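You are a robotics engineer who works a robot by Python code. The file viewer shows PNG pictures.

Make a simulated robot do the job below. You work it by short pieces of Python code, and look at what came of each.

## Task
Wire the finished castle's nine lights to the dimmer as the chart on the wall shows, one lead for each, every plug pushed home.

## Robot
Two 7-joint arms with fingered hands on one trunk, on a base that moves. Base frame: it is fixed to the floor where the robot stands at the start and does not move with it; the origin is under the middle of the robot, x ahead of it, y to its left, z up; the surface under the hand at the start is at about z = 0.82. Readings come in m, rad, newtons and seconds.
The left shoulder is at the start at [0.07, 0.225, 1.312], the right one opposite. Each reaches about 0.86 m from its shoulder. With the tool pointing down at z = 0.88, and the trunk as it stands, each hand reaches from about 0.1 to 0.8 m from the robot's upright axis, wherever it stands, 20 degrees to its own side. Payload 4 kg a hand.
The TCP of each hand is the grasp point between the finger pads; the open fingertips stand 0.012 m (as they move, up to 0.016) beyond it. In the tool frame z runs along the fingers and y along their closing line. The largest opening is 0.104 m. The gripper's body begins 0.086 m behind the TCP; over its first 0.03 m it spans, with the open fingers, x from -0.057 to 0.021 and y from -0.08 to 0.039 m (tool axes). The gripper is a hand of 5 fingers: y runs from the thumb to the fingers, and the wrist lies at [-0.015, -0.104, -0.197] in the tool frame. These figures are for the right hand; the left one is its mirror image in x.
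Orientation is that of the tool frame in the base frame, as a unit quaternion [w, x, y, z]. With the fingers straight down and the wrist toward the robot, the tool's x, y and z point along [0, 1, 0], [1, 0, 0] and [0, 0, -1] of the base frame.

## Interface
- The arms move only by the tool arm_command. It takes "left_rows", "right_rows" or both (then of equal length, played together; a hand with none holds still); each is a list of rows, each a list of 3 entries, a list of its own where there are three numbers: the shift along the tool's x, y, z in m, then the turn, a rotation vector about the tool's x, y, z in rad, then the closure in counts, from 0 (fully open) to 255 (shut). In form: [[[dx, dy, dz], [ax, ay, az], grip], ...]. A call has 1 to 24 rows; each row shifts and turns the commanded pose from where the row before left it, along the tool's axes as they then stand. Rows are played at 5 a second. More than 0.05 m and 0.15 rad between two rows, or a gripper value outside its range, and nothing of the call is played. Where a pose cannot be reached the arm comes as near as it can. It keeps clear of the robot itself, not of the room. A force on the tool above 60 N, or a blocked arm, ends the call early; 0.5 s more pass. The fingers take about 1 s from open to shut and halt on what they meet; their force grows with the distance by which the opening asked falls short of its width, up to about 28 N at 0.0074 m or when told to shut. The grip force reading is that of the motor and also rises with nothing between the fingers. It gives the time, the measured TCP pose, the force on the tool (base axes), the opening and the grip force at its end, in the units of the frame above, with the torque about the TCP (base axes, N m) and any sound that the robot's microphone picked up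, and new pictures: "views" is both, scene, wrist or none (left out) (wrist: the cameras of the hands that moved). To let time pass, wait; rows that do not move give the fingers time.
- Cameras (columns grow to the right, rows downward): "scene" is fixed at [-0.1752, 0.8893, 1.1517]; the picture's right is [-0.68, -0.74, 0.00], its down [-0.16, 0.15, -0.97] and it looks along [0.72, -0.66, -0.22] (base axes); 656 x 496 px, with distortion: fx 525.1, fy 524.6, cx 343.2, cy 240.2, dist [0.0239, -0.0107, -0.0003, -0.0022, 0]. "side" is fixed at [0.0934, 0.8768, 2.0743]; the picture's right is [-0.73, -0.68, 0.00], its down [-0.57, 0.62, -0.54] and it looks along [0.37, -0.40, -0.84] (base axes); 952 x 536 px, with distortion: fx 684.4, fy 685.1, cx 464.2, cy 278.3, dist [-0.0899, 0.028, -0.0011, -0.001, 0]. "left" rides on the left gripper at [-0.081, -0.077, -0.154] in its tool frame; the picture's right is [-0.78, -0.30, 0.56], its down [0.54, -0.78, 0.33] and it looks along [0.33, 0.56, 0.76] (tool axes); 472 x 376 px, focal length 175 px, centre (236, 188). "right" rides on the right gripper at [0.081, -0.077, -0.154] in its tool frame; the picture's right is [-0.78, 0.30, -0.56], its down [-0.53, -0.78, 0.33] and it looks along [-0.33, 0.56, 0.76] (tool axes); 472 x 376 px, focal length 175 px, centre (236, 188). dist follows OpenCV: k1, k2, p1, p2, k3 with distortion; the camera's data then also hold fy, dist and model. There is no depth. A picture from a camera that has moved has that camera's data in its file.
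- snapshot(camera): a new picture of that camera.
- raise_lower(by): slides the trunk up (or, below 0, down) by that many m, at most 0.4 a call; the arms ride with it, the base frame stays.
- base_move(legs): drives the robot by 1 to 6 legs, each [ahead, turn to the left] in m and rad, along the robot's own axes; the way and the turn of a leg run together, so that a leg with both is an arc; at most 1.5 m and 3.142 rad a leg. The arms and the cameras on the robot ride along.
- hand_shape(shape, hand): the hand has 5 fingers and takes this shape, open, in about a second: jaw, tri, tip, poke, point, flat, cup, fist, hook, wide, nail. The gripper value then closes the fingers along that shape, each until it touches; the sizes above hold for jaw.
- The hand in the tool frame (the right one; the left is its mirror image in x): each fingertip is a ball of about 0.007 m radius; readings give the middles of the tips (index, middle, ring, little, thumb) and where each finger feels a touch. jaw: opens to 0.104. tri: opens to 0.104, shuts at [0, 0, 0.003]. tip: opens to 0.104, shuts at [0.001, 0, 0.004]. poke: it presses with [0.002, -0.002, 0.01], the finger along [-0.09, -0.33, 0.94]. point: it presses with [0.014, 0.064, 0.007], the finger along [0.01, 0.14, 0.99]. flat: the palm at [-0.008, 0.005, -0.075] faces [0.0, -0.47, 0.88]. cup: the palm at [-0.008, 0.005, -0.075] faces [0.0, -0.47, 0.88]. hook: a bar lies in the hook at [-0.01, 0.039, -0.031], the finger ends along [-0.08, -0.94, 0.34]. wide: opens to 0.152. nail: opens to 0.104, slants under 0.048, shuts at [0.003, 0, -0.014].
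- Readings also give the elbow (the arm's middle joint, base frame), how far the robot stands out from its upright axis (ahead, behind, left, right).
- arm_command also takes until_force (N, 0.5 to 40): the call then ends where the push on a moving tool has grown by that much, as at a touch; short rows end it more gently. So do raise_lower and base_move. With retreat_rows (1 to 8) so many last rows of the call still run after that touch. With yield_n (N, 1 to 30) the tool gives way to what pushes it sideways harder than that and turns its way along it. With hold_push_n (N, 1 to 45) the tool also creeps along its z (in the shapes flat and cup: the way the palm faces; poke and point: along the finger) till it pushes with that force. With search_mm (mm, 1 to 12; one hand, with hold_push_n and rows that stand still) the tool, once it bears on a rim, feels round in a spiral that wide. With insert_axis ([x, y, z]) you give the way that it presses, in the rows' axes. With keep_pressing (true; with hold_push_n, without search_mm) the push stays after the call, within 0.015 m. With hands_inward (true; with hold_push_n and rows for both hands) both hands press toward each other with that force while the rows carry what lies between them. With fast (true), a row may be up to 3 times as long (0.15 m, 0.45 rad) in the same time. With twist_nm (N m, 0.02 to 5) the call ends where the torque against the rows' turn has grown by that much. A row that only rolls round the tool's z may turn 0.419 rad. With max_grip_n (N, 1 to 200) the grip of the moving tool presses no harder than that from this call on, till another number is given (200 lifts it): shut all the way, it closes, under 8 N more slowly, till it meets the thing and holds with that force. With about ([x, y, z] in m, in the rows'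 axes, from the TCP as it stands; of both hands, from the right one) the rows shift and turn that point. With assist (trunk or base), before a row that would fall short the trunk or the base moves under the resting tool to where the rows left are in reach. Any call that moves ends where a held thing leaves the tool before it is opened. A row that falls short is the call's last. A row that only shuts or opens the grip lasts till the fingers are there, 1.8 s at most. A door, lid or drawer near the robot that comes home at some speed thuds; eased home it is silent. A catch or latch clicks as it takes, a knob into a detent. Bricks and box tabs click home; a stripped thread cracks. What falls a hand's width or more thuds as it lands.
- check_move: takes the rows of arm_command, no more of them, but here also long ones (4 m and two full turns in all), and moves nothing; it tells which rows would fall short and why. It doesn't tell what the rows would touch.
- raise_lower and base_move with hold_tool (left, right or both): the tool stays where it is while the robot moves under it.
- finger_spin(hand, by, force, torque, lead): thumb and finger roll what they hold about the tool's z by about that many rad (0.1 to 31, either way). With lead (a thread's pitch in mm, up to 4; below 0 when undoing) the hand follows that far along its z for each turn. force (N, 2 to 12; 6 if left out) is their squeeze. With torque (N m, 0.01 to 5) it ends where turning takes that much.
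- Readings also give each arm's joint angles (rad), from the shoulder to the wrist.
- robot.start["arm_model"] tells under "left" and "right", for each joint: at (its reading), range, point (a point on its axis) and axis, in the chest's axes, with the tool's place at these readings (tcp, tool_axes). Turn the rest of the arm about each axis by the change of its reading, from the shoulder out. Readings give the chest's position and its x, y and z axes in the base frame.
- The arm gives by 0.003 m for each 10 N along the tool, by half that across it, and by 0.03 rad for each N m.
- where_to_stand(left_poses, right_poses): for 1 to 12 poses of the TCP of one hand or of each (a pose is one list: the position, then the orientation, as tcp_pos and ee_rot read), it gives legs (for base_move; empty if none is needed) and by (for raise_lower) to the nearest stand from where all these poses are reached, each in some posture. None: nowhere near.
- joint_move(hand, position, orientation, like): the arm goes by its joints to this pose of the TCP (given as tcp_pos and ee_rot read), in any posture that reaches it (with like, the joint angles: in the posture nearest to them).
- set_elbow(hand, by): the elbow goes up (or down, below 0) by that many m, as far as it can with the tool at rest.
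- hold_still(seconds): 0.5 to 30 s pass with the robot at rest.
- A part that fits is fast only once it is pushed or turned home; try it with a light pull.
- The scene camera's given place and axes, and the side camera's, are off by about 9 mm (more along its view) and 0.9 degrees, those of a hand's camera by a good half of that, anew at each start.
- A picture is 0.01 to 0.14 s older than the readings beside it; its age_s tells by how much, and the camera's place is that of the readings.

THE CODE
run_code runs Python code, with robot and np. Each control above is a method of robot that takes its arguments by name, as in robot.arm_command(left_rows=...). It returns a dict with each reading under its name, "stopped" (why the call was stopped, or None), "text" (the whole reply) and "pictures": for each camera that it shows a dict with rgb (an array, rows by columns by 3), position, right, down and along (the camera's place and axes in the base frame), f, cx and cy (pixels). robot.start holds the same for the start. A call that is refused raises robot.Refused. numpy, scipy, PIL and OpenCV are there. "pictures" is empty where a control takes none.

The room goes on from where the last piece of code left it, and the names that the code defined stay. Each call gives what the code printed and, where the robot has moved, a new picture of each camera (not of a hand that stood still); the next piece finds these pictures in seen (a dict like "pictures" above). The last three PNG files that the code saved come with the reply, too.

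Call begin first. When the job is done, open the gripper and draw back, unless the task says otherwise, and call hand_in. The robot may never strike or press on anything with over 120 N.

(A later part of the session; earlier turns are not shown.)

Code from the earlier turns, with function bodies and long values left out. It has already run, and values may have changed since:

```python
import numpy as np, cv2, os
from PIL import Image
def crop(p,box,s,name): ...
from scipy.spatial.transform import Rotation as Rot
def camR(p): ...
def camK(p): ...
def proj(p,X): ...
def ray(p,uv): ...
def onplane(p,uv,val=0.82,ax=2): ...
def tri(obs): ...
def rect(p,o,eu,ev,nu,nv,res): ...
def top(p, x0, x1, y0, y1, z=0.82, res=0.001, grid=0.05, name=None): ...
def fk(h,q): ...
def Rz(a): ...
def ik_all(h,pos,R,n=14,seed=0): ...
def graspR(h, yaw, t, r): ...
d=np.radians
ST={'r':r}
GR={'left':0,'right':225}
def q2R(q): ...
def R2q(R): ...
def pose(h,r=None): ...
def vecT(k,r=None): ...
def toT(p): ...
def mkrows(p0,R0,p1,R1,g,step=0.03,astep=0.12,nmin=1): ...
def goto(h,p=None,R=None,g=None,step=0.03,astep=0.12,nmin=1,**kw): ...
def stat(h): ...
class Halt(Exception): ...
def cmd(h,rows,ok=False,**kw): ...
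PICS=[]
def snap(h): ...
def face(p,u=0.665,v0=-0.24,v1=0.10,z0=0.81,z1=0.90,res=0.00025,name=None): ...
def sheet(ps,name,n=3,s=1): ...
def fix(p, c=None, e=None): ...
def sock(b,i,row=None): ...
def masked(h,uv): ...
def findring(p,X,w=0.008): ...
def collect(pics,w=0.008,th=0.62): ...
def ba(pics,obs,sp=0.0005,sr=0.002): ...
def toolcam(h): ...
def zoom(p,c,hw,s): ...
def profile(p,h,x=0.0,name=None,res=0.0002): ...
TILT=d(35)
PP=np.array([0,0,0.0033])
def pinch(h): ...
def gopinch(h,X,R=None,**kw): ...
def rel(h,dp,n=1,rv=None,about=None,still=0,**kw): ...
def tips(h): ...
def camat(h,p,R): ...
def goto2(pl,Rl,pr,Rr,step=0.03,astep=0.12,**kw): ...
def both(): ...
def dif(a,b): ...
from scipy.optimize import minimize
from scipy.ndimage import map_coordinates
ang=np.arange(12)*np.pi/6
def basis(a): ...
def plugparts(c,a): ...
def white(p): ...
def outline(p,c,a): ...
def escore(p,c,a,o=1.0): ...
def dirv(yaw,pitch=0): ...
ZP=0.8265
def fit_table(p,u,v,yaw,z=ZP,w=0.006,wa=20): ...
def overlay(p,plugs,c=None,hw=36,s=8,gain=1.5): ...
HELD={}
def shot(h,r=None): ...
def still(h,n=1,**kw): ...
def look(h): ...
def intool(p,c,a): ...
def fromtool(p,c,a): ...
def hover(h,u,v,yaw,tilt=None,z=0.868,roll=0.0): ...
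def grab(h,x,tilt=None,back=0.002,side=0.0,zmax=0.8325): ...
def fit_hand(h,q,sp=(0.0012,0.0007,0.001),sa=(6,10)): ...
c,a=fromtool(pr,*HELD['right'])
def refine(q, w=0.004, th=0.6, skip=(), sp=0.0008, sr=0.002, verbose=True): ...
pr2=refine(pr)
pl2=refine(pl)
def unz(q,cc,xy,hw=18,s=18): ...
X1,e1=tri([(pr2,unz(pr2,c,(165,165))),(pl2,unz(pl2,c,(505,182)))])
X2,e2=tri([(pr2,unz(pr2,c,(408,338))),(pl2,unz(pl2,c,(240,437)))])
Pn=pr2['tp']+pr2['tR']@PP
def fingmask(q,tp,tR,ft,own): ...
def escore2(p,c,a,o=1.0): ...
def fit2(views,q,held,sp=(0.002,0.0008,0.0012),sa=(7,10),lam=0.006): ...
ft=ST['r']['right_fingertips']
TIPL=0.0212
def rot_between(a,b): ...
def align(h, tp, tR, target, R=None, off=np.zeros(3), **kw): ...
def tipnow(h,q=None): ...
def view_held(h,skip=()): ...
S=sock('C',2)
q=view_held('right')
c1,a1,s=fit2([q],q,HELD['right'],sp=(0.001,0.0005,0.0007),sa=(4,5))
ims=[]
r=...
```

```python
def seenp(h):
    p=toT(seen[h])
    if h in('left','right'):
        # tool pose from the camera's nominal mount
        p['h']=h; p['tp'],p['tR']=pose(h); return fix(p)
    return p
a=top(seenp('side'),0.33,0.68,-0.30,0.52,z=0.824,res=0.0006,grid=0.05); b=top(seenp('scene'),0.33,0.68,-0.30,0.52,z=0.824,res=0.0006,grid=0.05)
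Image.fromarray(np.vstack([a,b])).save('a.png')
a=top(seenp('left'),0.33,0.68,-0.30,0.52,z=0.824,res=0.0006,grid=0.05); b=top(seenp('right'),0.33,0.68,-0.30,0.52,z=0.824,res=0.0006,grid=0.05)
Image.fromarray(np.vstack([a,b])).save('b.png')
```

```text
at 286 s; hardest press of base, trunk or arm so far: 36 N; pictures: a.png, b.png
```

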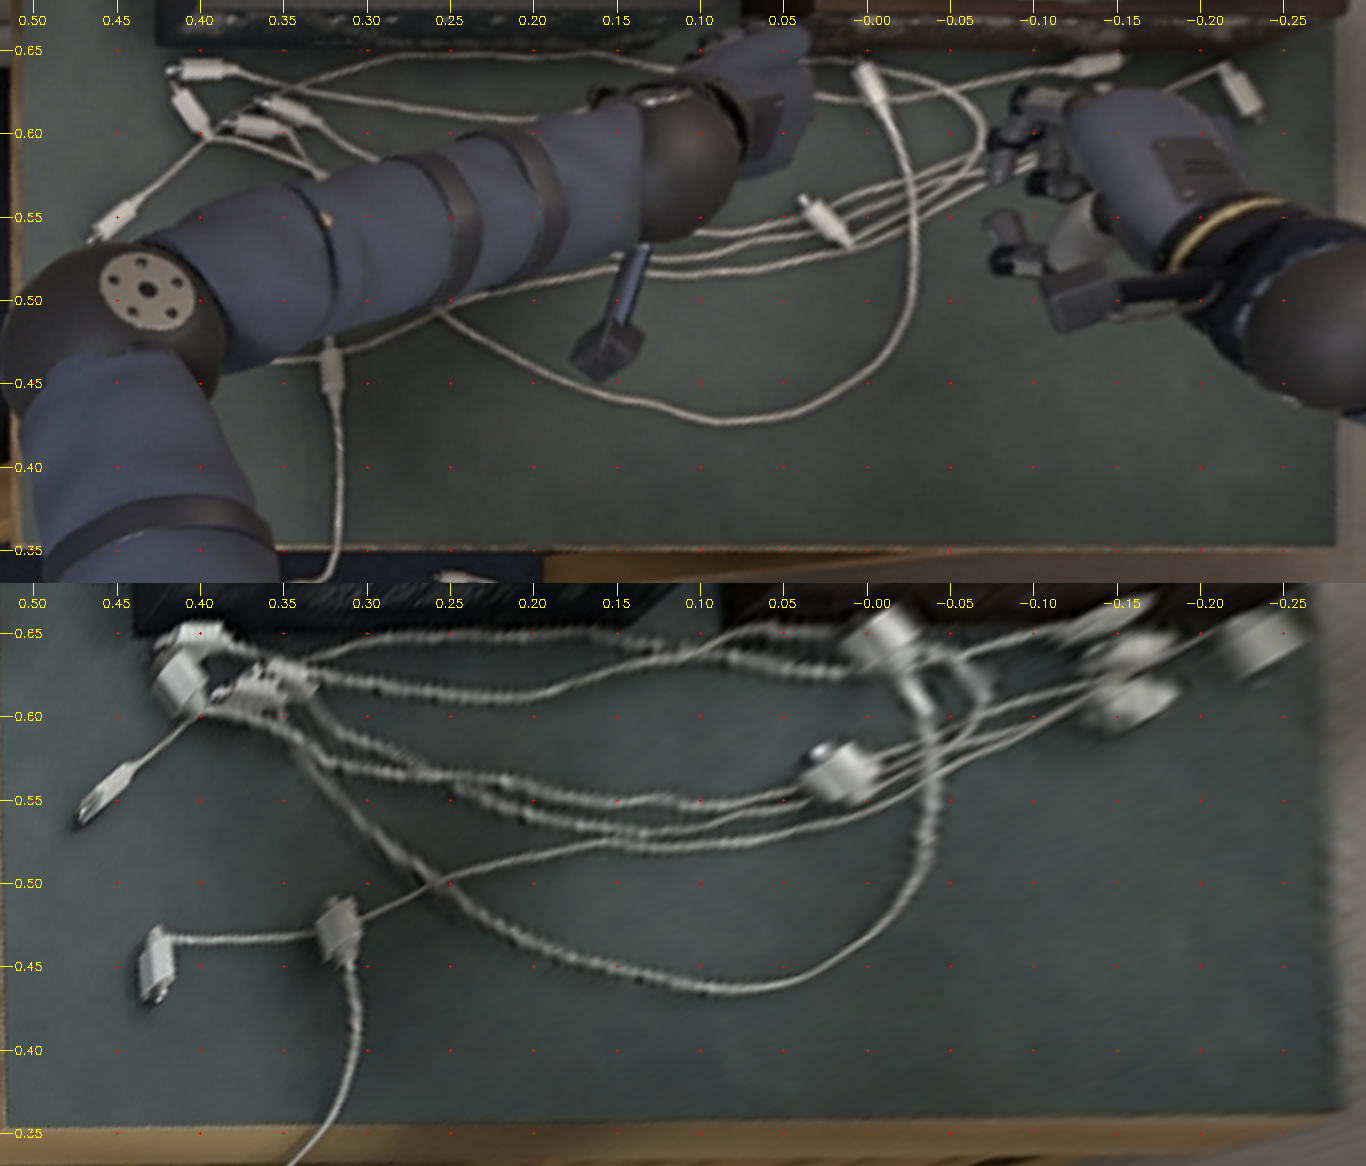

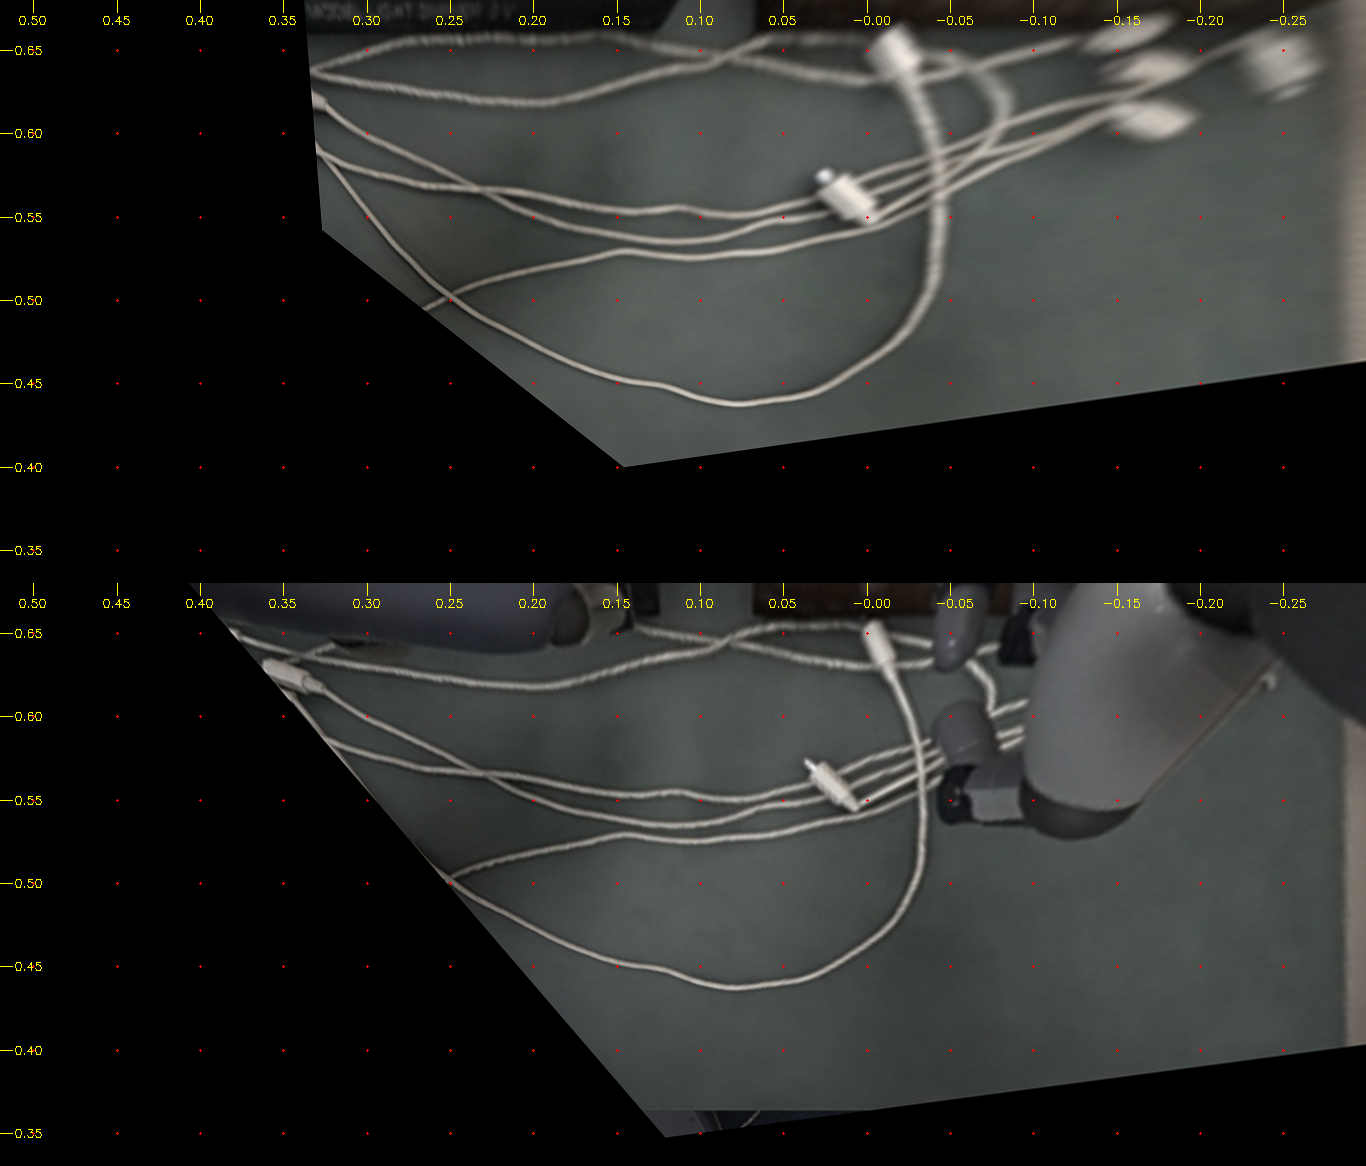

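```python
idx=[k for k,p in enumerate(PICS) if p.get('h')=='right' and k>22]
for k in idx: print(k,PICS[k]['tp'])
nom=lambda t,h='right':(PP+np.array([(1 if h=='left' else -1)*np.cos(t),0,np.sin(t)])*0.001+np.array([-(1 if h=='left' else -1)*np.sin(t),0,np.cos(t)])*0.003,np.array([(1 if h=='left' else -1)*np.cos(t),0,np.sin(t)]))
ims=[]
ftn=[[0.0005,0.0103,0.0044]]*4+[[0.0005,-0.0103,0.003]]
for k in idx[2:8]:
    q=fix(PICS[k]); q['M']=fingmask(q,q['tp'],q['tR'],ftn,True).astype(np.float32)
    c1,a1,s=fit2([q],q,nom(TILT)); ims.append(overlay(q,[(c1,a1)],hw=20,s=11))
sheet(ims,'a.png')
```

```text
25 [ 0.5883 -0.2394  0.8647]
26 [ 0.5906 -0.253   0.8327]
27 [ 0.5893 -0.255   0.8319]
28 [ 0.5894 -0.2516  0.852 ]
29 [ 0.5907 -0.253   0.8327]
30 [ 0.591  -0.2514  0.8321]
31 [ 0.589  -0.2505  0.8516]
32 [0.5966 0.0393 0.888 ]
45 [ 0.5852 -0.2139  0.8694]
46 [ 0.5856 -0.211   0.8464]
47 [ 0.5838 -0.207   0.8322]
48 [ 0.583  -0.2065  0.8565]
in hand: c-pinch mm [ 1.6  4.6 -3. ] score 0.71 axis yaw/pitch -87.1 -1.7 tip-pinch [  2.6 -16.4  -3.6]
in hand: c-pinch mm [ 1.4  3.6 -2.7] score 0.6 axis yaw/pitch -87.4 5.1 tip-pinch [  2.3 -17.3  -0.8]
in hand: c-pinch mm [ 0.9  3.1 -3.7] score 0.74 axis yaw/pitch -87.4 2.8 tip-pinch [  1.9 -17.8  -2.7]
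in hand: c-pinch mm [ 1.7  4.1 -2.8] score 0.72 axis yaw/pitch -85.7 -1.2 tip-pinch [  3.2 -16.8  -3.2]
in hand: c-pinch mm [ 1.2  5.4 -3.6] score 0.6 axis yaw/pitch -85.2 -3.1 tip-pinch [  3.  -15.5  -4.7]
in hand: c-pinch mm [-1.3  0.4 -3.3] score 0.58 axis yaw/pitch 2.1 -0.3 tip-pinch [19.7  1.2 -3.4]
at 286 s; hardest press of base, trunk or arm so far: 36 N; pictures: a.png
```

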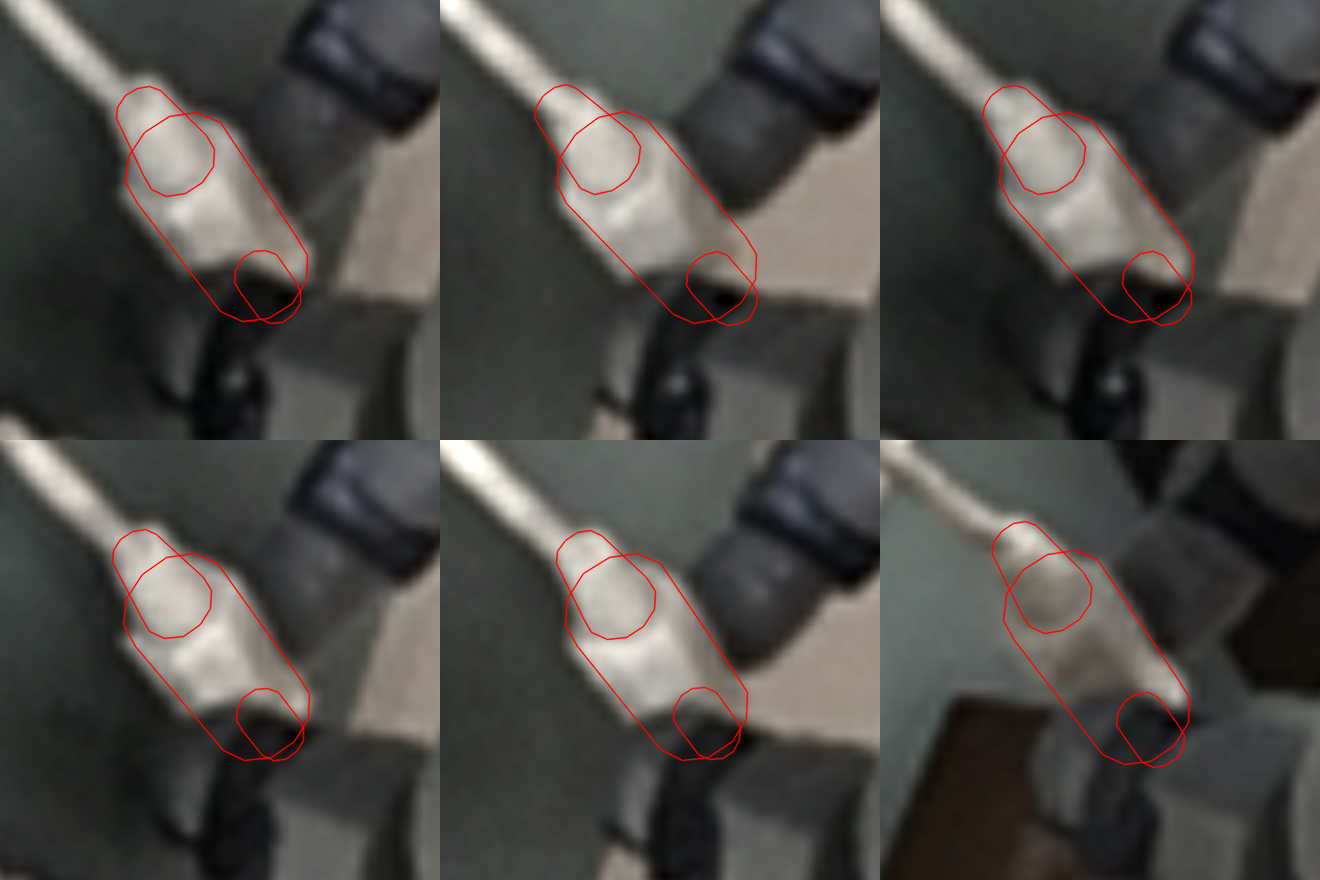

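```python
def plugparts(c,a):
    a,b,n=basis(np.array(a,float)); ring=np.cos(ang)[:,None]*b+np.sin(ang)[:,None]*n
    f=lambda x,r: c+a*x+ring*r
    return [np.vstack([f(-.0123,.0058),f(.0123,.0058)]),np.vstack([f(-.0123,.0038),f(-.0228,.0026)]),np.vstack([f(.0123,.00275),f(.019,.00275),f(.0215,.001)])]
TIPL=0.0215
def path(h,wps,step=0.03,astep=0.13,start=None,tail=0,**kw):
    p,R=pose(h) if start is None else start; rows=[]
    for w in wps:
        X,R1=w[0],(R if w[1] is None else w[1]); p1=np.array(X,float)-R1@PP
        rows+=mkrows(p,R,p1,R1,GR[h],w[2] if len(w)>2 else step,astep); p,R=p1,R1
    rows+=[[[0,0,0],[0,0,0],GR[h]]]*tail
    v=kw.pop('views',None)
    for i in range(0,len(rows),24):
        k2=dict(kw)
        if v and i+24>=len(rows): k2['views']=v
        r=cmd(h,rows[i:i+24],**k2)
        if r['stopped']: break
    return r
def blobs(q,u,v,w=0.07,z=ZP):
    res=0.0005; n=int(w/res); im=rect(q,(u+w,v+w,z),(0,-1,0),(-1,0,0),2*n,2*n,res).astype(np.float32)
    g=im[...,0]; bg=np.median(g[g>5]); m=((g>bg*1.55)&(im[...,0]>im[...,2])).astype(np.uint8)
    dt=cv2.distanceTransform(m,cv2.DIST_L2,3)*res
    nl,lab,st,cen=cv2.connectedComponentsWithStats((dt>0.0042).astype(np.uint8)); out=[]
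    for j in range(1,nl):
        if not 15<st[j,4]<1500: continue
        ys,xs=np.nonzero(lab==j); Pts=np.c_[u+w-ys*res,v+w-xs*res]; cc=Pts.mean(0); ev=np.linalg.eigh(np.cov(Pts.T))[1][:,1]
        out.append((cc,np.arctan2(ev[1],ev[0])))
    return sorted(out,key=lambda o:np.linalg.norm(o[0]-[u,v]))
def wrap(a): return (a+np.pi)%(2*np.pi)-np.pi
def find(q,u,v,yaw,z=ZP,w=0.05):
    x,s=fit_table(q,u,v,yaw,z=z,w=0.006)
    if s>0.62: return x,s
    best=(x,s)
    for cc,a in blobs(q,u,v,w+0.02,z)[:2]:
        if np.linalg.norm(cc-[u,v])>w: continue
        a=yaw+wrap(2*(a-yaw))/2
        x,s=fit_table(q,cc[0],cc[1],a,z=z,w=0.005,wa=30)
        if s>best[1]: best=(x,s)
    return best
LOG=[]
def pick(h,u,v,yaw,tilt=None,op=200,back=0.002,side=0.0,grip=14,zmax=0.8335,via=(),z=ZP,smin=0.55,zh=0.862,w=0.05,dy=0.0):
    tilt=TILT if tilt is None else tilt; GR[h]=op
    path(h,list(via)+[((u,v,zh),graspR(h,yaw+dy,tilt,0))],tail=1,views='wrist')
    q=fix(shot(h)); x,s=find(q,u,v,yaw,z,w); print('t',ST['r']['clock'],'found',x[:2],round(np.degrees(x[2]),1),round(s,2)); LOG.append(overlay(q,[(np.r_[x[:2],z],dirv(x[2]))],hw=45,s=4))
    if s<smin or abs(wrap(x[2]-yaw))>d(50): print('NOT FOUND'); return False
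    R=graspR(h,x[2]+dy,tilt,0); X=np.r_[x[:2],0]-dirv(x[2])*back+R[:,1]*side
    path(h,[(X+[0,0,0.8465],R)],tail=1,views='wrist')
    q=fix(shot(h)); x2,s=fit_table(q,x[0],x[1],x[2],z=z,w=0.004,wa=10); print('  low',x2[:2],round(np.degrees(x2[2]),1),round(s,2))
    if s>0.5: x=x2; R=graspR(h,x[2]+dy,tilt,0); X=np.r_[x[:2],0]-dirv(x[2])*back+R[:,1]*side
    path(h,[(X+[0,0,0.8385],R,0.005),(X+[0,0,0.825],R,0.003)],until_force=3,ok=True,views='wrist')
    zz=pinch(h)[2]; print('  touch',pinch(h)); tips(h)
    q=fix(shot(h)); LOG.append(overlay(q,[(np.r_[x[:2],z],dirv(x[2]))],c=(236,220),hw=30,s=6))
    if zz>zmax: print('TOO HIGH'); return False
    GR[h]=255; still(h,4,max_grip_n=grip,ok=True); tips(h)
    HELD[h]=(nom(tilt,h)[0]+nom(tilt,h)[1]*(back-0.001),nom(tilt,h)[1])
    return holding(h)
def holding(h):
    r=ST['r']; t=r.get(h+'_touch'); f=np.array(r[h+'_fingertips'])
    return bool(t) and t[0] is not None and t[4] is not None and f[0,1]-f[4,1]>0.015
def carry(h,b,i,tilt=None,roll=0.0,via=None,gap=0.010,zc=0.885):
    tilt=TILT if tilt is None else tilt; S=sock(b,i); R=graspR(h,0,tilt,roll); ct,at=HELD[h]
    X0=pinch(h); R0=pose(h)[1]; Xe=S-[gap,0,0]-R@(ct+at*TIPL-PP)
    wps=[(X0+[0,0,0.012],R0,0.006)]
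    if via is None: wps+=[(np.r_[0.5*(X0[:2]+Xe[:2])-[0.01,0],zc],R0@Rot.from_rotvec(0.6*Rot.from_matrix(R0.T@R).as_rotvec()).as_matrix())]
    else: wps+=via
    wps+=[(Xe+[-0.012,0,0.008],R),(Xe,R,0.008)]
    path(h,wps,tail=1,views='wrist'); tips(h)
def aim(h,b,i,gap=0.004,skip=(),fit=True,off=np.zeros(3)):
    S=sock(b,i); q=view_held(h,skip)
    if fit:
        c1,a1,s=fit2([q],q,HELD[h],sp=(0.0015,0.0006,0.0007),sa=(4,3),lam=0.008)
        if s>0.4: HELD[h]=intool(q,c1,a1)
    LOG.append(overlay(q,[fromtool(q,*HELD[h])],c=(236,220),hw=30,s=6))
    print('t',ST['r']['clock'],'tip-sock',np.round((tipnow(h,q)-S)*1000,1))
    align(h,q['tp'],q['tR'],S-[gap,0,0],off=off,views='wrist')
    q=view_held(h,skip); e=tipnow(h,q)-S-off; print('  aligned',np.round(e*1000,1)); return q,e
def flush(name='a.png',n=4):
    if LOG: sheet([cv2.resize(x,(360,360)) for x in LOG],name,n=min(n,len(LOG)))
    LOG.clear()
try:
    ok=pick('left',0.456,0.32,d(-3),op=190,w=0.09,via=[((0.52,0.28,0.89),graspR('left',0,TILT,0),0.045)],zmax=0.835)
    if ok:
        carry('left','D',6); q,e=aim('left','D',6)
        S=sock('D',6); t_0=tipnow('left')
        r=path('left',[(pinch('left')+[0,-e[1],-e[2]],None),(pinch('left')+[0.017,-e[1],-e[2]],None,0.003)],until_force=3.5,ok=True,views='wrist'); tips('left')
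        q=view_held('left'); print('t',r['clock'],'tip-sock',(tipnow('left',q)-S)*1000); LOG.append(overlay(q,[fromtool(q,*HELD['left'])],c=(236,220),hw=30,s=6))
finally: flush()
```

```text
>> heard thud, thud, thud
t 293.6 found [0.5371 0.2814] 40.2 0.53
NOT FOUND
at 294 s; hardest press of base, trunk or arm so far: 36 N; pictures: scene, left, side, a.png
```

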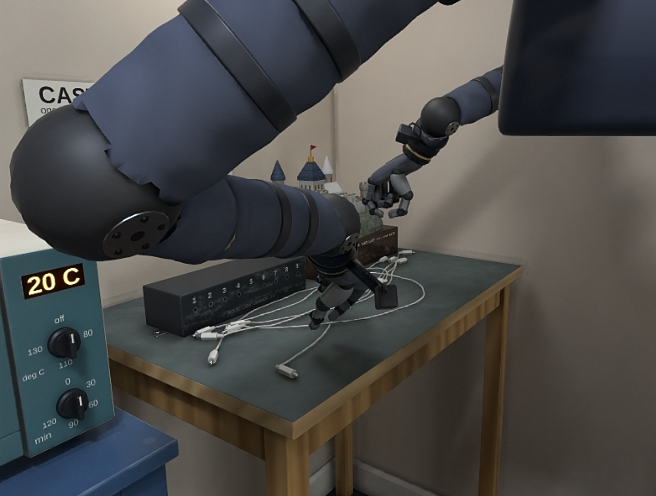

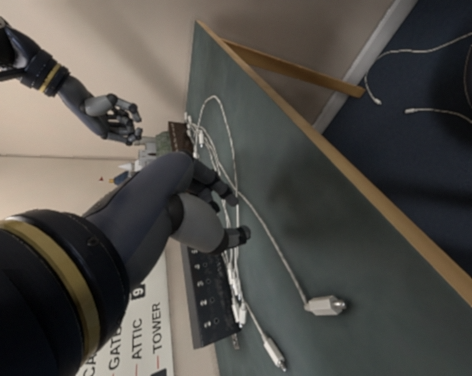

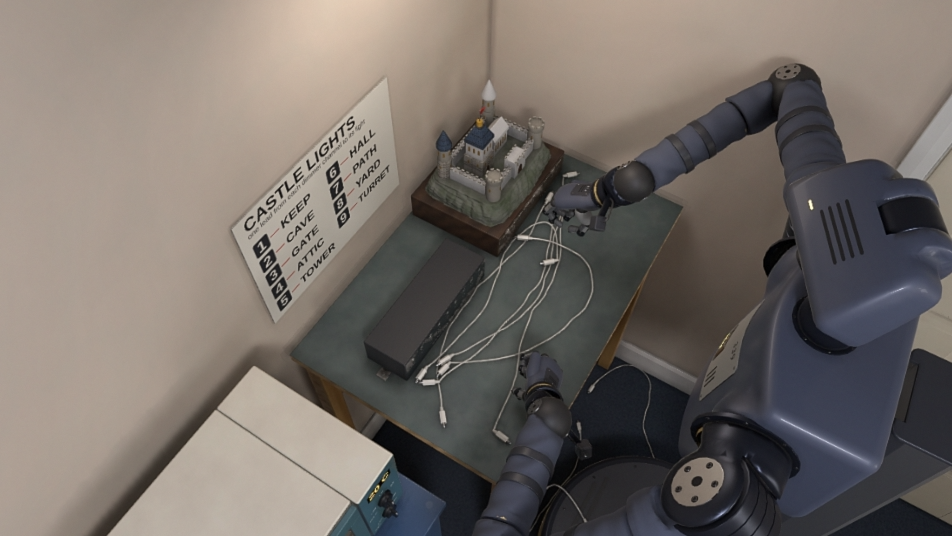

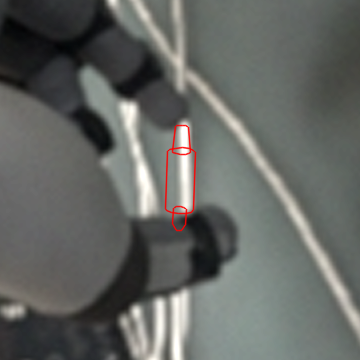

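```python
GR['right']=200; GR['left']=200
r=robot.hand_shape(shape='tip',hand='right'); ST['r']=r
goto2((0.58,0.42,0.91),graspR('left',d(50),d(10),0),(0.61,-0.03,0.90),graspR('right',d(-15),d(20),d(10)),views='wrist'); stat('right'); stat('left')
ql=refine(fix(shot('left'))); qr=refine(fix(shot('right')))
Image.fromarray(np.hstack([top(ql,0.42,0.68,0.2,0.5,z=0.825,res=0.0005,grid=0.04),top(qr,0.42,0.68,-0.27,0.14,z=0.825,res=0.0005,grid=0.04)])).save('a.png')
```

```text
right p [ 0.609  -0.0292  0.8997] F [0.  0.1 0. ] w 0.018 gf 0.1 elb [ 0.303 -0.194  1.277] q [ 1.4   1.07 -2.    1.53  1.84 -0.46 -1.21]
left p [0.5809 0.4191 0.9116] F [ 0.3  0.  -0.1] w 0.0214 gf 0.0 elb [0.323 0.733 1.137] q [ 0.84  0.68 -1.29  1.82  0.56 -0.98  0.45]
rings [('D', 2)] shift mm [-1.1 -0.7 -1.2] res 0.13
rings [('C', 5), ('C', 6), ('C', 8)] shift mm [-0.8 -1.5  0.1] res 0.25
at 304 s; hardest press of base, trunk or arm so far: 36 N; pictures: scene, right, left, side, a.png
```

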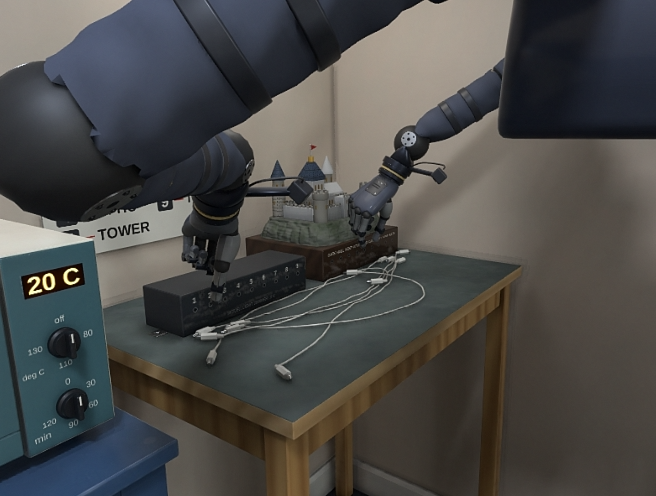

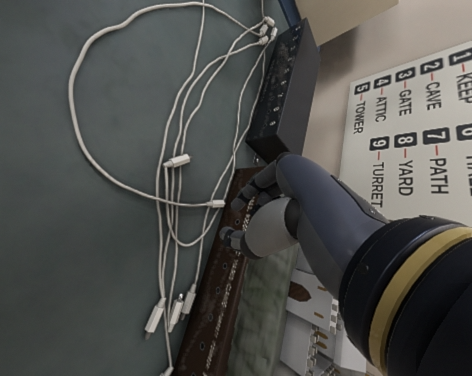

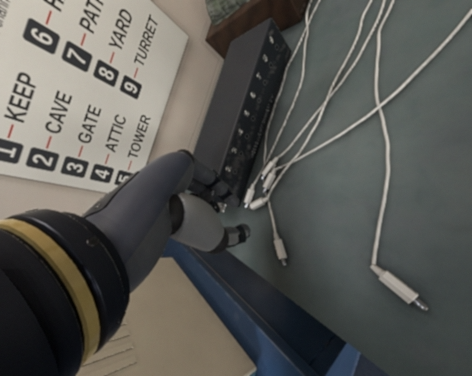

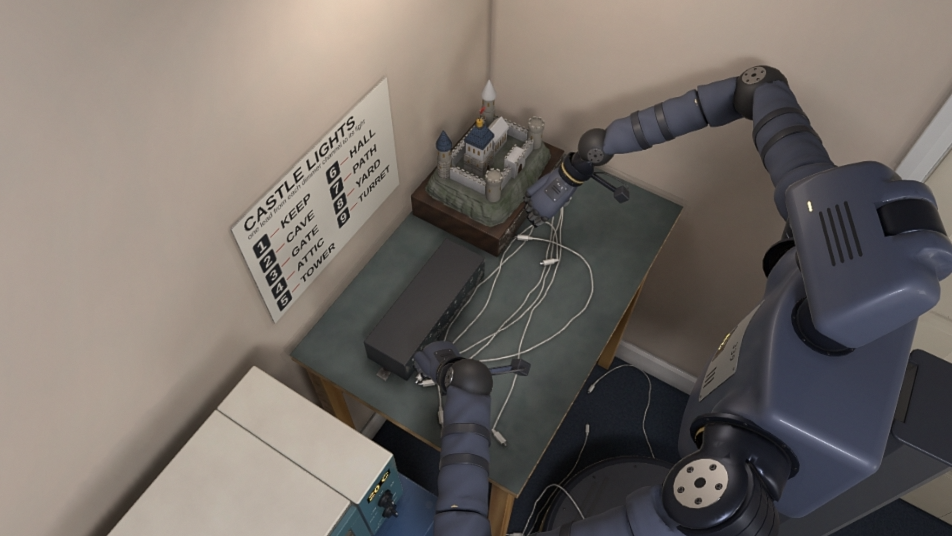

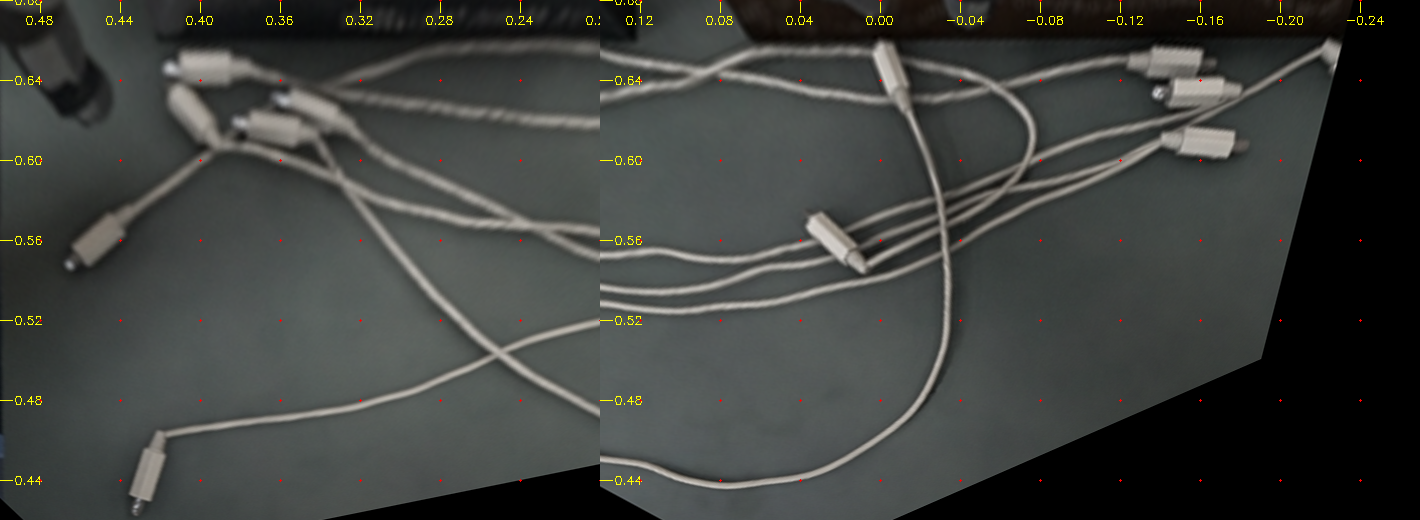

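```python
def touch_in(h,b,i,e,trav=0.017,F=3.5,skip=()):
    S=sock(b,i); X=pinch(h)
    r=path(h,[(X+[0.001,-e[1],-e[2]],None),(X+[trav,-e[1],-e[2]],None,0.003)],until_force=F,ok=True,views='wrist'); tips(h)
    q=view_held(h,skip); e=tipnow(h,q)-S; print('t',r['clock'],'tip-sock',np.round(e*1000,1)); LOG.append(overlay(q,[fromtool(q,*HELD[h])],c=(236,220),hw=30,s=6)); return q,e
x,s=fit_table(qr,0.640,-0.004,d(20),z=0.829); print(x,s)
try:
    ok=pick('right',x[0],x[1],x[2],op=203,z=0.829,zmax=0.837,smin=0.45,back=0.002,zh=0.866,w=0.02)
    if ok:
        carry('right','C',2,via=[((0.615,0.0,0.858),None)]); q,e=aim('right','C',2)
        q,e=touch_in('right','C',2,e)
finally: flush()
```

```text
[ 0.641  -0.0064  0.373 ] 0.8783268265610247
t 310.3 found [ 0.6418 -0.0068] 19.5 0.76
  low [ 0.6397 -0.0065] 18.7 0.74
STOPPED right stopped in row 7 (right hand): the force on the tool changed by as much as was asked; the commanded pose now lies on the row's line, as far along as the tool got
  touch [ 0.6372 -0.007   0.8297]
  tips [ 0.0001  0.0181  0.0035 -0.0001 -0.0171  0.0035] w 0.0229 gf 0.1 touch None F [-0.  -0.1  1.5]
  tips [ 0.0009  0.0077  0.0047 -0.0029 -0.01    0.0019] w 0.0035 gf 14.1 touch [[0.0009, 0.0059, 0.004], None, None, None, [-0.0007, -0.0041, 0.0028]] F [-0.4 -0.4  2.5]
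  tips [ 0.0009  0.0077  0.0047 -0.0029 -0.01    0.0019] w 0.0033 gf 14.3 touch [[0.0005, 0.0059, 0.0044], None, None, None, [-0.001, -0.0045, 0.0032]] F [ 0.2 -0.   0. ]
rings [('C', 4), ('C', 5), ('C', 6)] shift mm [-0.1  1.  -0.4] res 0.02
in hand: c-pinch mm [ 3.4  0.7 -2.1] score 0.6 axis yaw/pitch 8.8 1.4 tip-pinch [24.2  4.  -1.6]
t 319.8 tip-sock [-6.6  4.   1.2]
rings [('C', 4), ('C', 5), ('C', 6)] shift mm [0.7 0.2 0.8] res 0.14
  aligned [-3.1  0.7  1.7]
STOPPED right stopped in row 5 (right hand): the force on the tool changed by as much as was asked; the commanded pose now lies on the row's line, as far along as the tool got
  tips [ 0.0018  0.0057  0.003  -0.0015 -0.0101  0.0017] w 0.0035 gf 14.0 touch [[0.0014, 0.0045, 0.0037], None, None, None, [-0.0007, -0.0056, 0.0032]] F [-1.4  0.9  0.4]
rings [('C', 4), ('C', 5), ('C', 6)] shift mm [-0.3  0.4 -0.4] res 0.31
t 324.2 tip-sock [ 0.7 -1.8 -1.4]
at 325 s; hardest press of base, trunk or arm so far: 36 N; pictures: scene, right, side, a.png
```

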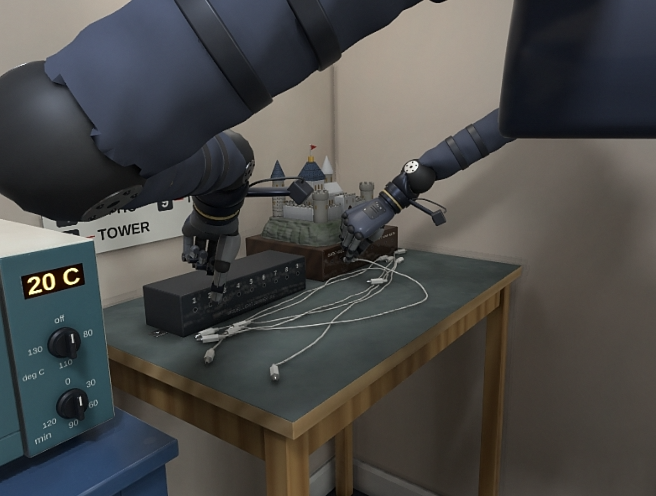

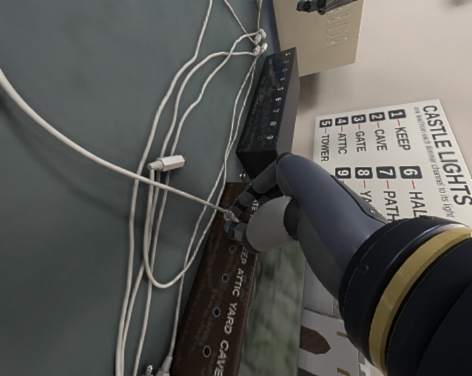

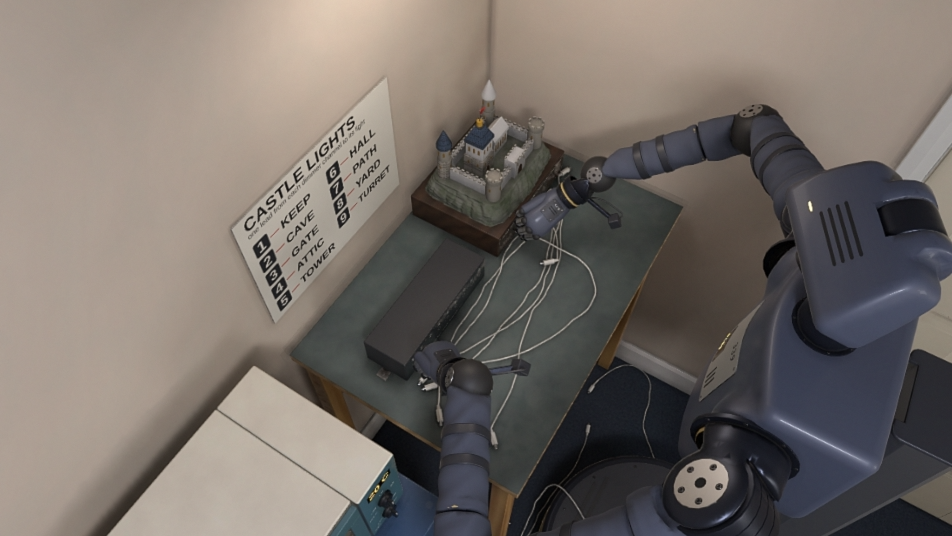

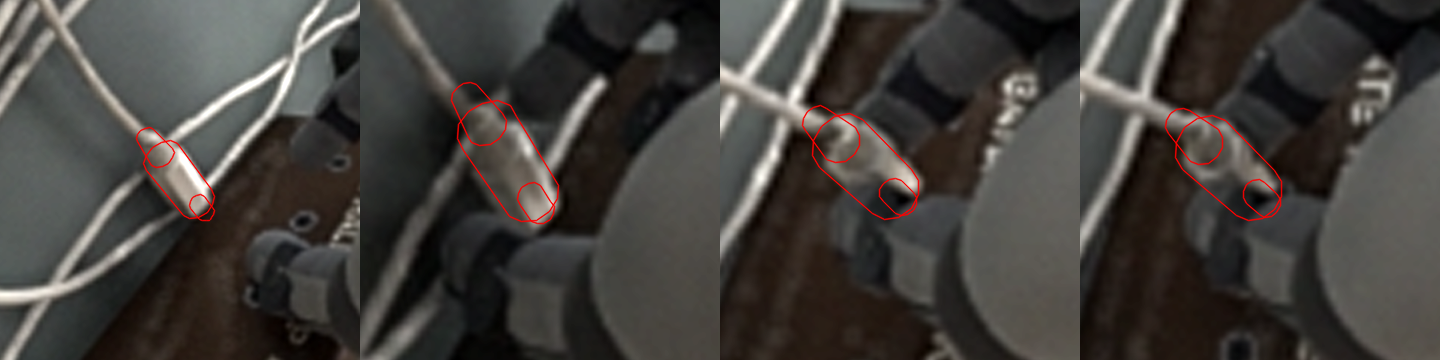

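```python
def search(h,F=12,mm=4):
    R=pose(h)[1]; ax=(R.T@[1,0,0]).tolist()
    r=cmd(h,[[[0,0,0],[0,0,0],GR[h]]]*6,hold_push_n=F,search_mm=mm,insert_axis=ax,ok=True,views='wrist'); tips(h); return r
S=sock('C',2)
try:
    r=rel('right',(-0.0015,0.0018,0.0014),n=1,still=3,views='wrist')
    q=view_held('right'); print('tip-sock',np.round((tipnow('right',q)-S)*1000,1))
    r=search('right'); print([l for l in r['text'].split('\n') if not l.startswith(('left_','right_','chest','trunk','robot','stands'))])
    q=view_held('right'); print('t',r['clock'],'tip-sock',np.round((tipnow('right',q)-S)*1000,1)); LOG.append(overlay(q,[fromtool(q,*HELD['right'])],c=(236,220),hw=30,s=6))
    LOG.append(np.clip(zoom(q,(236,220),30,6)[0]*1.6,0,255).astype(np.uint8))
finally: flush()
```

```text
rings [('C', 4), ('C', 5), ('C', 6)] shift mm [-0.4  1.2 -0.9] res 0.14
tip-sock [-0.8  0.8  0.1]
STOPPED right stopped in row 6 (right hand): the held thing left the tool; the commanded pose is now the measured one
  tips [ 0.0016  0.0006  0.0022 -0.0055 -0.0058  0.001 ] w 0.0012 gf 13.6 touch None F [-0.4 -1.4  0.2]
['clock: 334.2', "right joints allow a turn about the tool's z of: [5.76, -3.491]", 'the right tool went since the first touch: [0.003, 0.0028, 0.0011]', 'hardest press of base, trunk or arm so far: 36 N', 'stops so far: 2', 'stopped in row 6 (right hand): the held thing left the tool; the commanded pose is now the measured one']
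rings [('C', 4), ('C', 5), ('C', 6)] shift mm [-0.4 -0.2  0.2] res 0.11
t 334.2 tip-sock [9.8 2.9 1.7]
at 335 s; hardest press of base, trunk or arm so far: 36 N; pictures: scene, right, side, a.png
```

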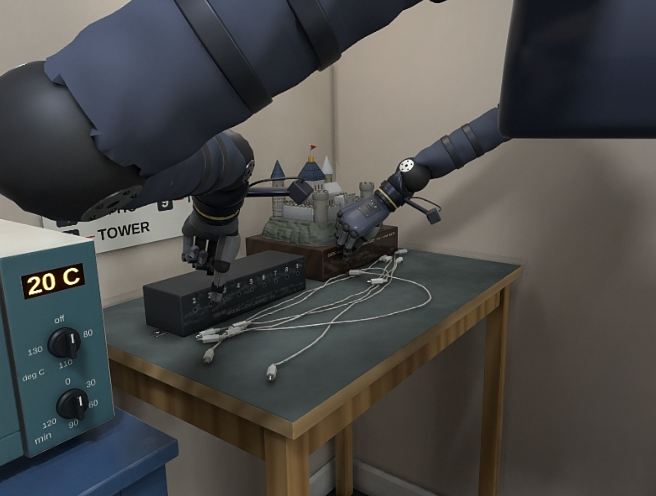

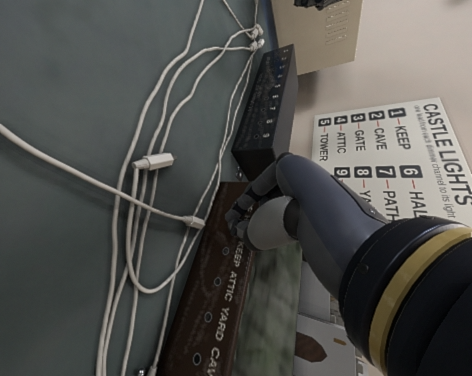

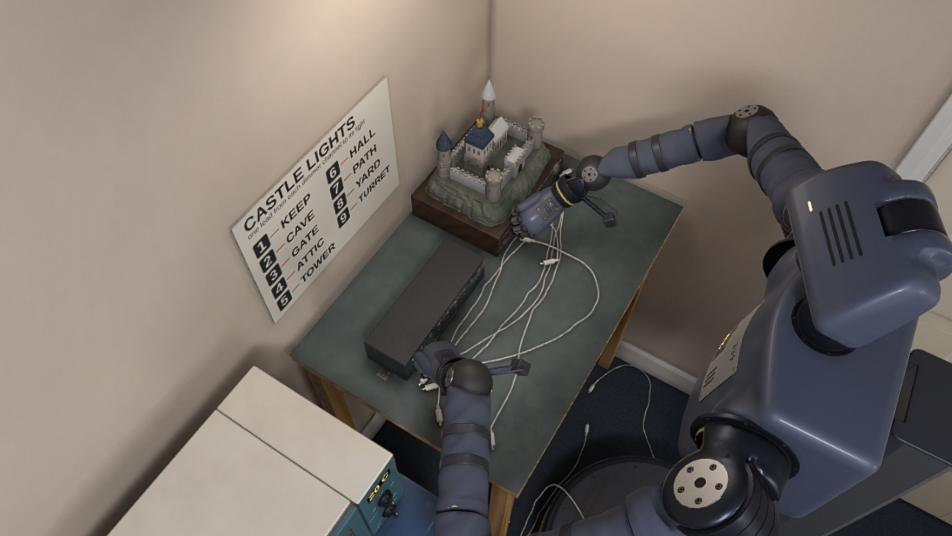

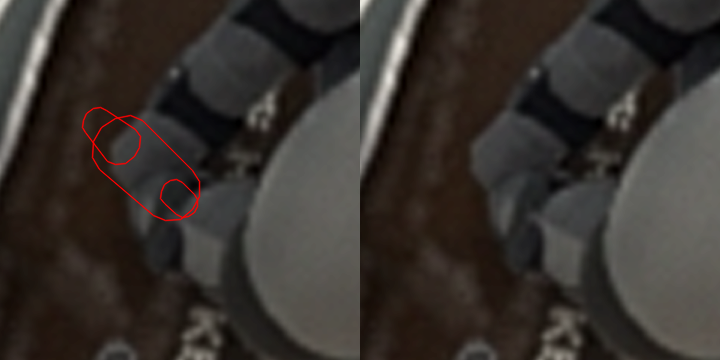

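```python
def align(h,tp,tR,target,R=None,off=np.zeros(3),tail=3,**kw):
    ct,at=HELD[h]; R=tR if R is None else R
    R1=rot_between(R@at,np.array([1.,0,0]))@R; p1=target+off-R1@(ct+at*TIPL)
    rows=mkrows(tp,tR,p1,R1,GR[h],step=0.02,astep=0.1,nmin=1)+[[[0,0,0],[0,0,0],GR[h]]]*tail
    return cmd(h,rows,**kw)
def touch_in(h,b,i,e,trav=0.017,F=3.5,skip=(),gain=0.6,other=False):
    S=sock(b,i); X=pinch(h); e=e*gain
    r=path(h,[(X+[0.001,-e[1],-e[2]],None),(X+[trav,-e[1],-e[2]],None,0.003)],until_force=F,ok=True,views='both' if other else 'wrist'); tips(h)
    q=view_held(h,skip); e=tipnow(h,q)-S; print('t',r['clock'],'tip-sock',np.round(e*1000,1)); LOG.append(overlay(q,[fromtool(q,*HELD[h])],c=(236,220),hw=30,s=6))
    if other:
        o='left' if h=='right' else 'right'; qo=refine(fix(shot(o)),verbose=False); LOG.append(overlay(qo,[fromtool(q,*HELD[h])],hw=20,s=9,gain=1.8))
    return q,e
GR['right']=203
try:
    goto2((0.615,0.15,0.90),graspR('left',d(15),d(30),d(-20)),(0.615,-0.015,0.875),graspR('right',d(10),TILT,0),step=0.04,views='wrist')
    qr=fix(shot('right')); x,s=find(qr,0.642,-0.015,d(20),z=0.829,w=0.03); print(x,s)
    ok=pick('right',x[0],x[1],x[2],op=203,z=0.829,zmax=0.837,smin=0.45,back=0.001,zh=0.862,w=0.02,grip=9)
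    if ok:
        carry('right','C',2,via=[((0.615,0.0,0.858),None)]); q,e=aim('right','C',2)
        q,e=touch_in('right','C',2,e,F=3,other=True)
finally: flush(n=3)
```

```text
[ 0.6368 -0.003   0.1087] 0.811825724241867
t 344.7 found [ 0.6353 -0.0054] 6.6 0.84
  low [ 0.6336 -0.0056] 6.3 0.75
STOPPED right stopped in row 7 (right hand): the force on the tool changed by as much as was asked; the commanded pose now lies on the row's line, as far along as the tool got
  touch [ 0.6313 -0.0063  0.8304]
  tips [-0.0004  0.0175  0.0045  0.0002 -0.0183  0.0026] w 0.0207 gf 0.1 touch None F [-0.  1.  0.]
  tips [ 0.0008  0.0081  0.0044 -0.0009 -0.0119  0.0042] w 0.0 gf 8.6 touch [[0.0011, 0.0066, 0.006], None, None, None, [0.0003, -0.0072, 0.0035]] F [-0.6  0.5  3. ]
  tips [ 0.0008  0.0081  0.0044 -0.0009 -0.0119  0.0042] w 0.0 gf 4.4 touch [[0.0003, 0.005, 0.0048], None, None, None, [-0.0006, -0.0071, 0.0037]] F [-0.2  0.1  0. ]
rings [('C', 4), ('C', 5), ('C', 6)] shift mm [0.6 0.3 0.4] res 0.16
in hand: c-pinch mm [-0.1  0.7 -2.4] score 0.58 axis yaw/pitch 0.5 3.5 tip-pinch [20.8  0.9 -1.2]
t 354.6 tip-sock [-11.9   2.2  -0.3]
rings [('C', 4), ('C', 5), ('C', 6)] shift mm [-0.   0.  -0.5] res 0.13
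  aligned [-5.6 -3.2 -0.2]
STOPPED right stopped in row 5 (right hand): the force on the tool changed by as much as was asked; the commanded pose now lies on the row's line, as far along as the tool got
  tips [ 0.0007  0.0101  0.005  -0.0003 -0.0115  0.0041] w 0.0 gf 6.1 touch [[-0.0002, 0.0049, 0.0053], None, None, None, [0.0, -0.0055, 0.0046]] F [-1.1  0.6 -0.3]
rings [('C', 4), ('C', 5), ('C', 6)] shift mm [-0.4  1.4  0.3] res 0.17
t 358.6 tip-sock [ 1.   2.9 -0.5]
Traceback (most recent call last):
  File "code44", line 21, in <module>
    q,e=touch_in('right','C',2,e,F=3,other=True)
        ~~~~~~~~^^^^^^^^^^^^^^^^^^^^^^^^^^^^^^^^
  File "code44", line 12, in touch_in
    o='left' if h=='right' else 'right'; qo=refine(fix(shot(o)),verbose=False); LOG.append(overlay(qo,[fromtool(q,*HELD[h])],hw=20,s=9,gain=1.8))
                                                       ~~~~^^^
  File "code32", line 4, in shot
    r=r or ST['r']; p=toT(r['pictures'][h]); p['tp'],p['tR']=pose(h,r); p['h']=h; return p
                          ~~~~~~~~~~~~~^^^
KeyError: 'left'
at 359 s; hardest press of base, trunk or arm so far: 36 N; pictures: scene, right, left, side, a.png
```

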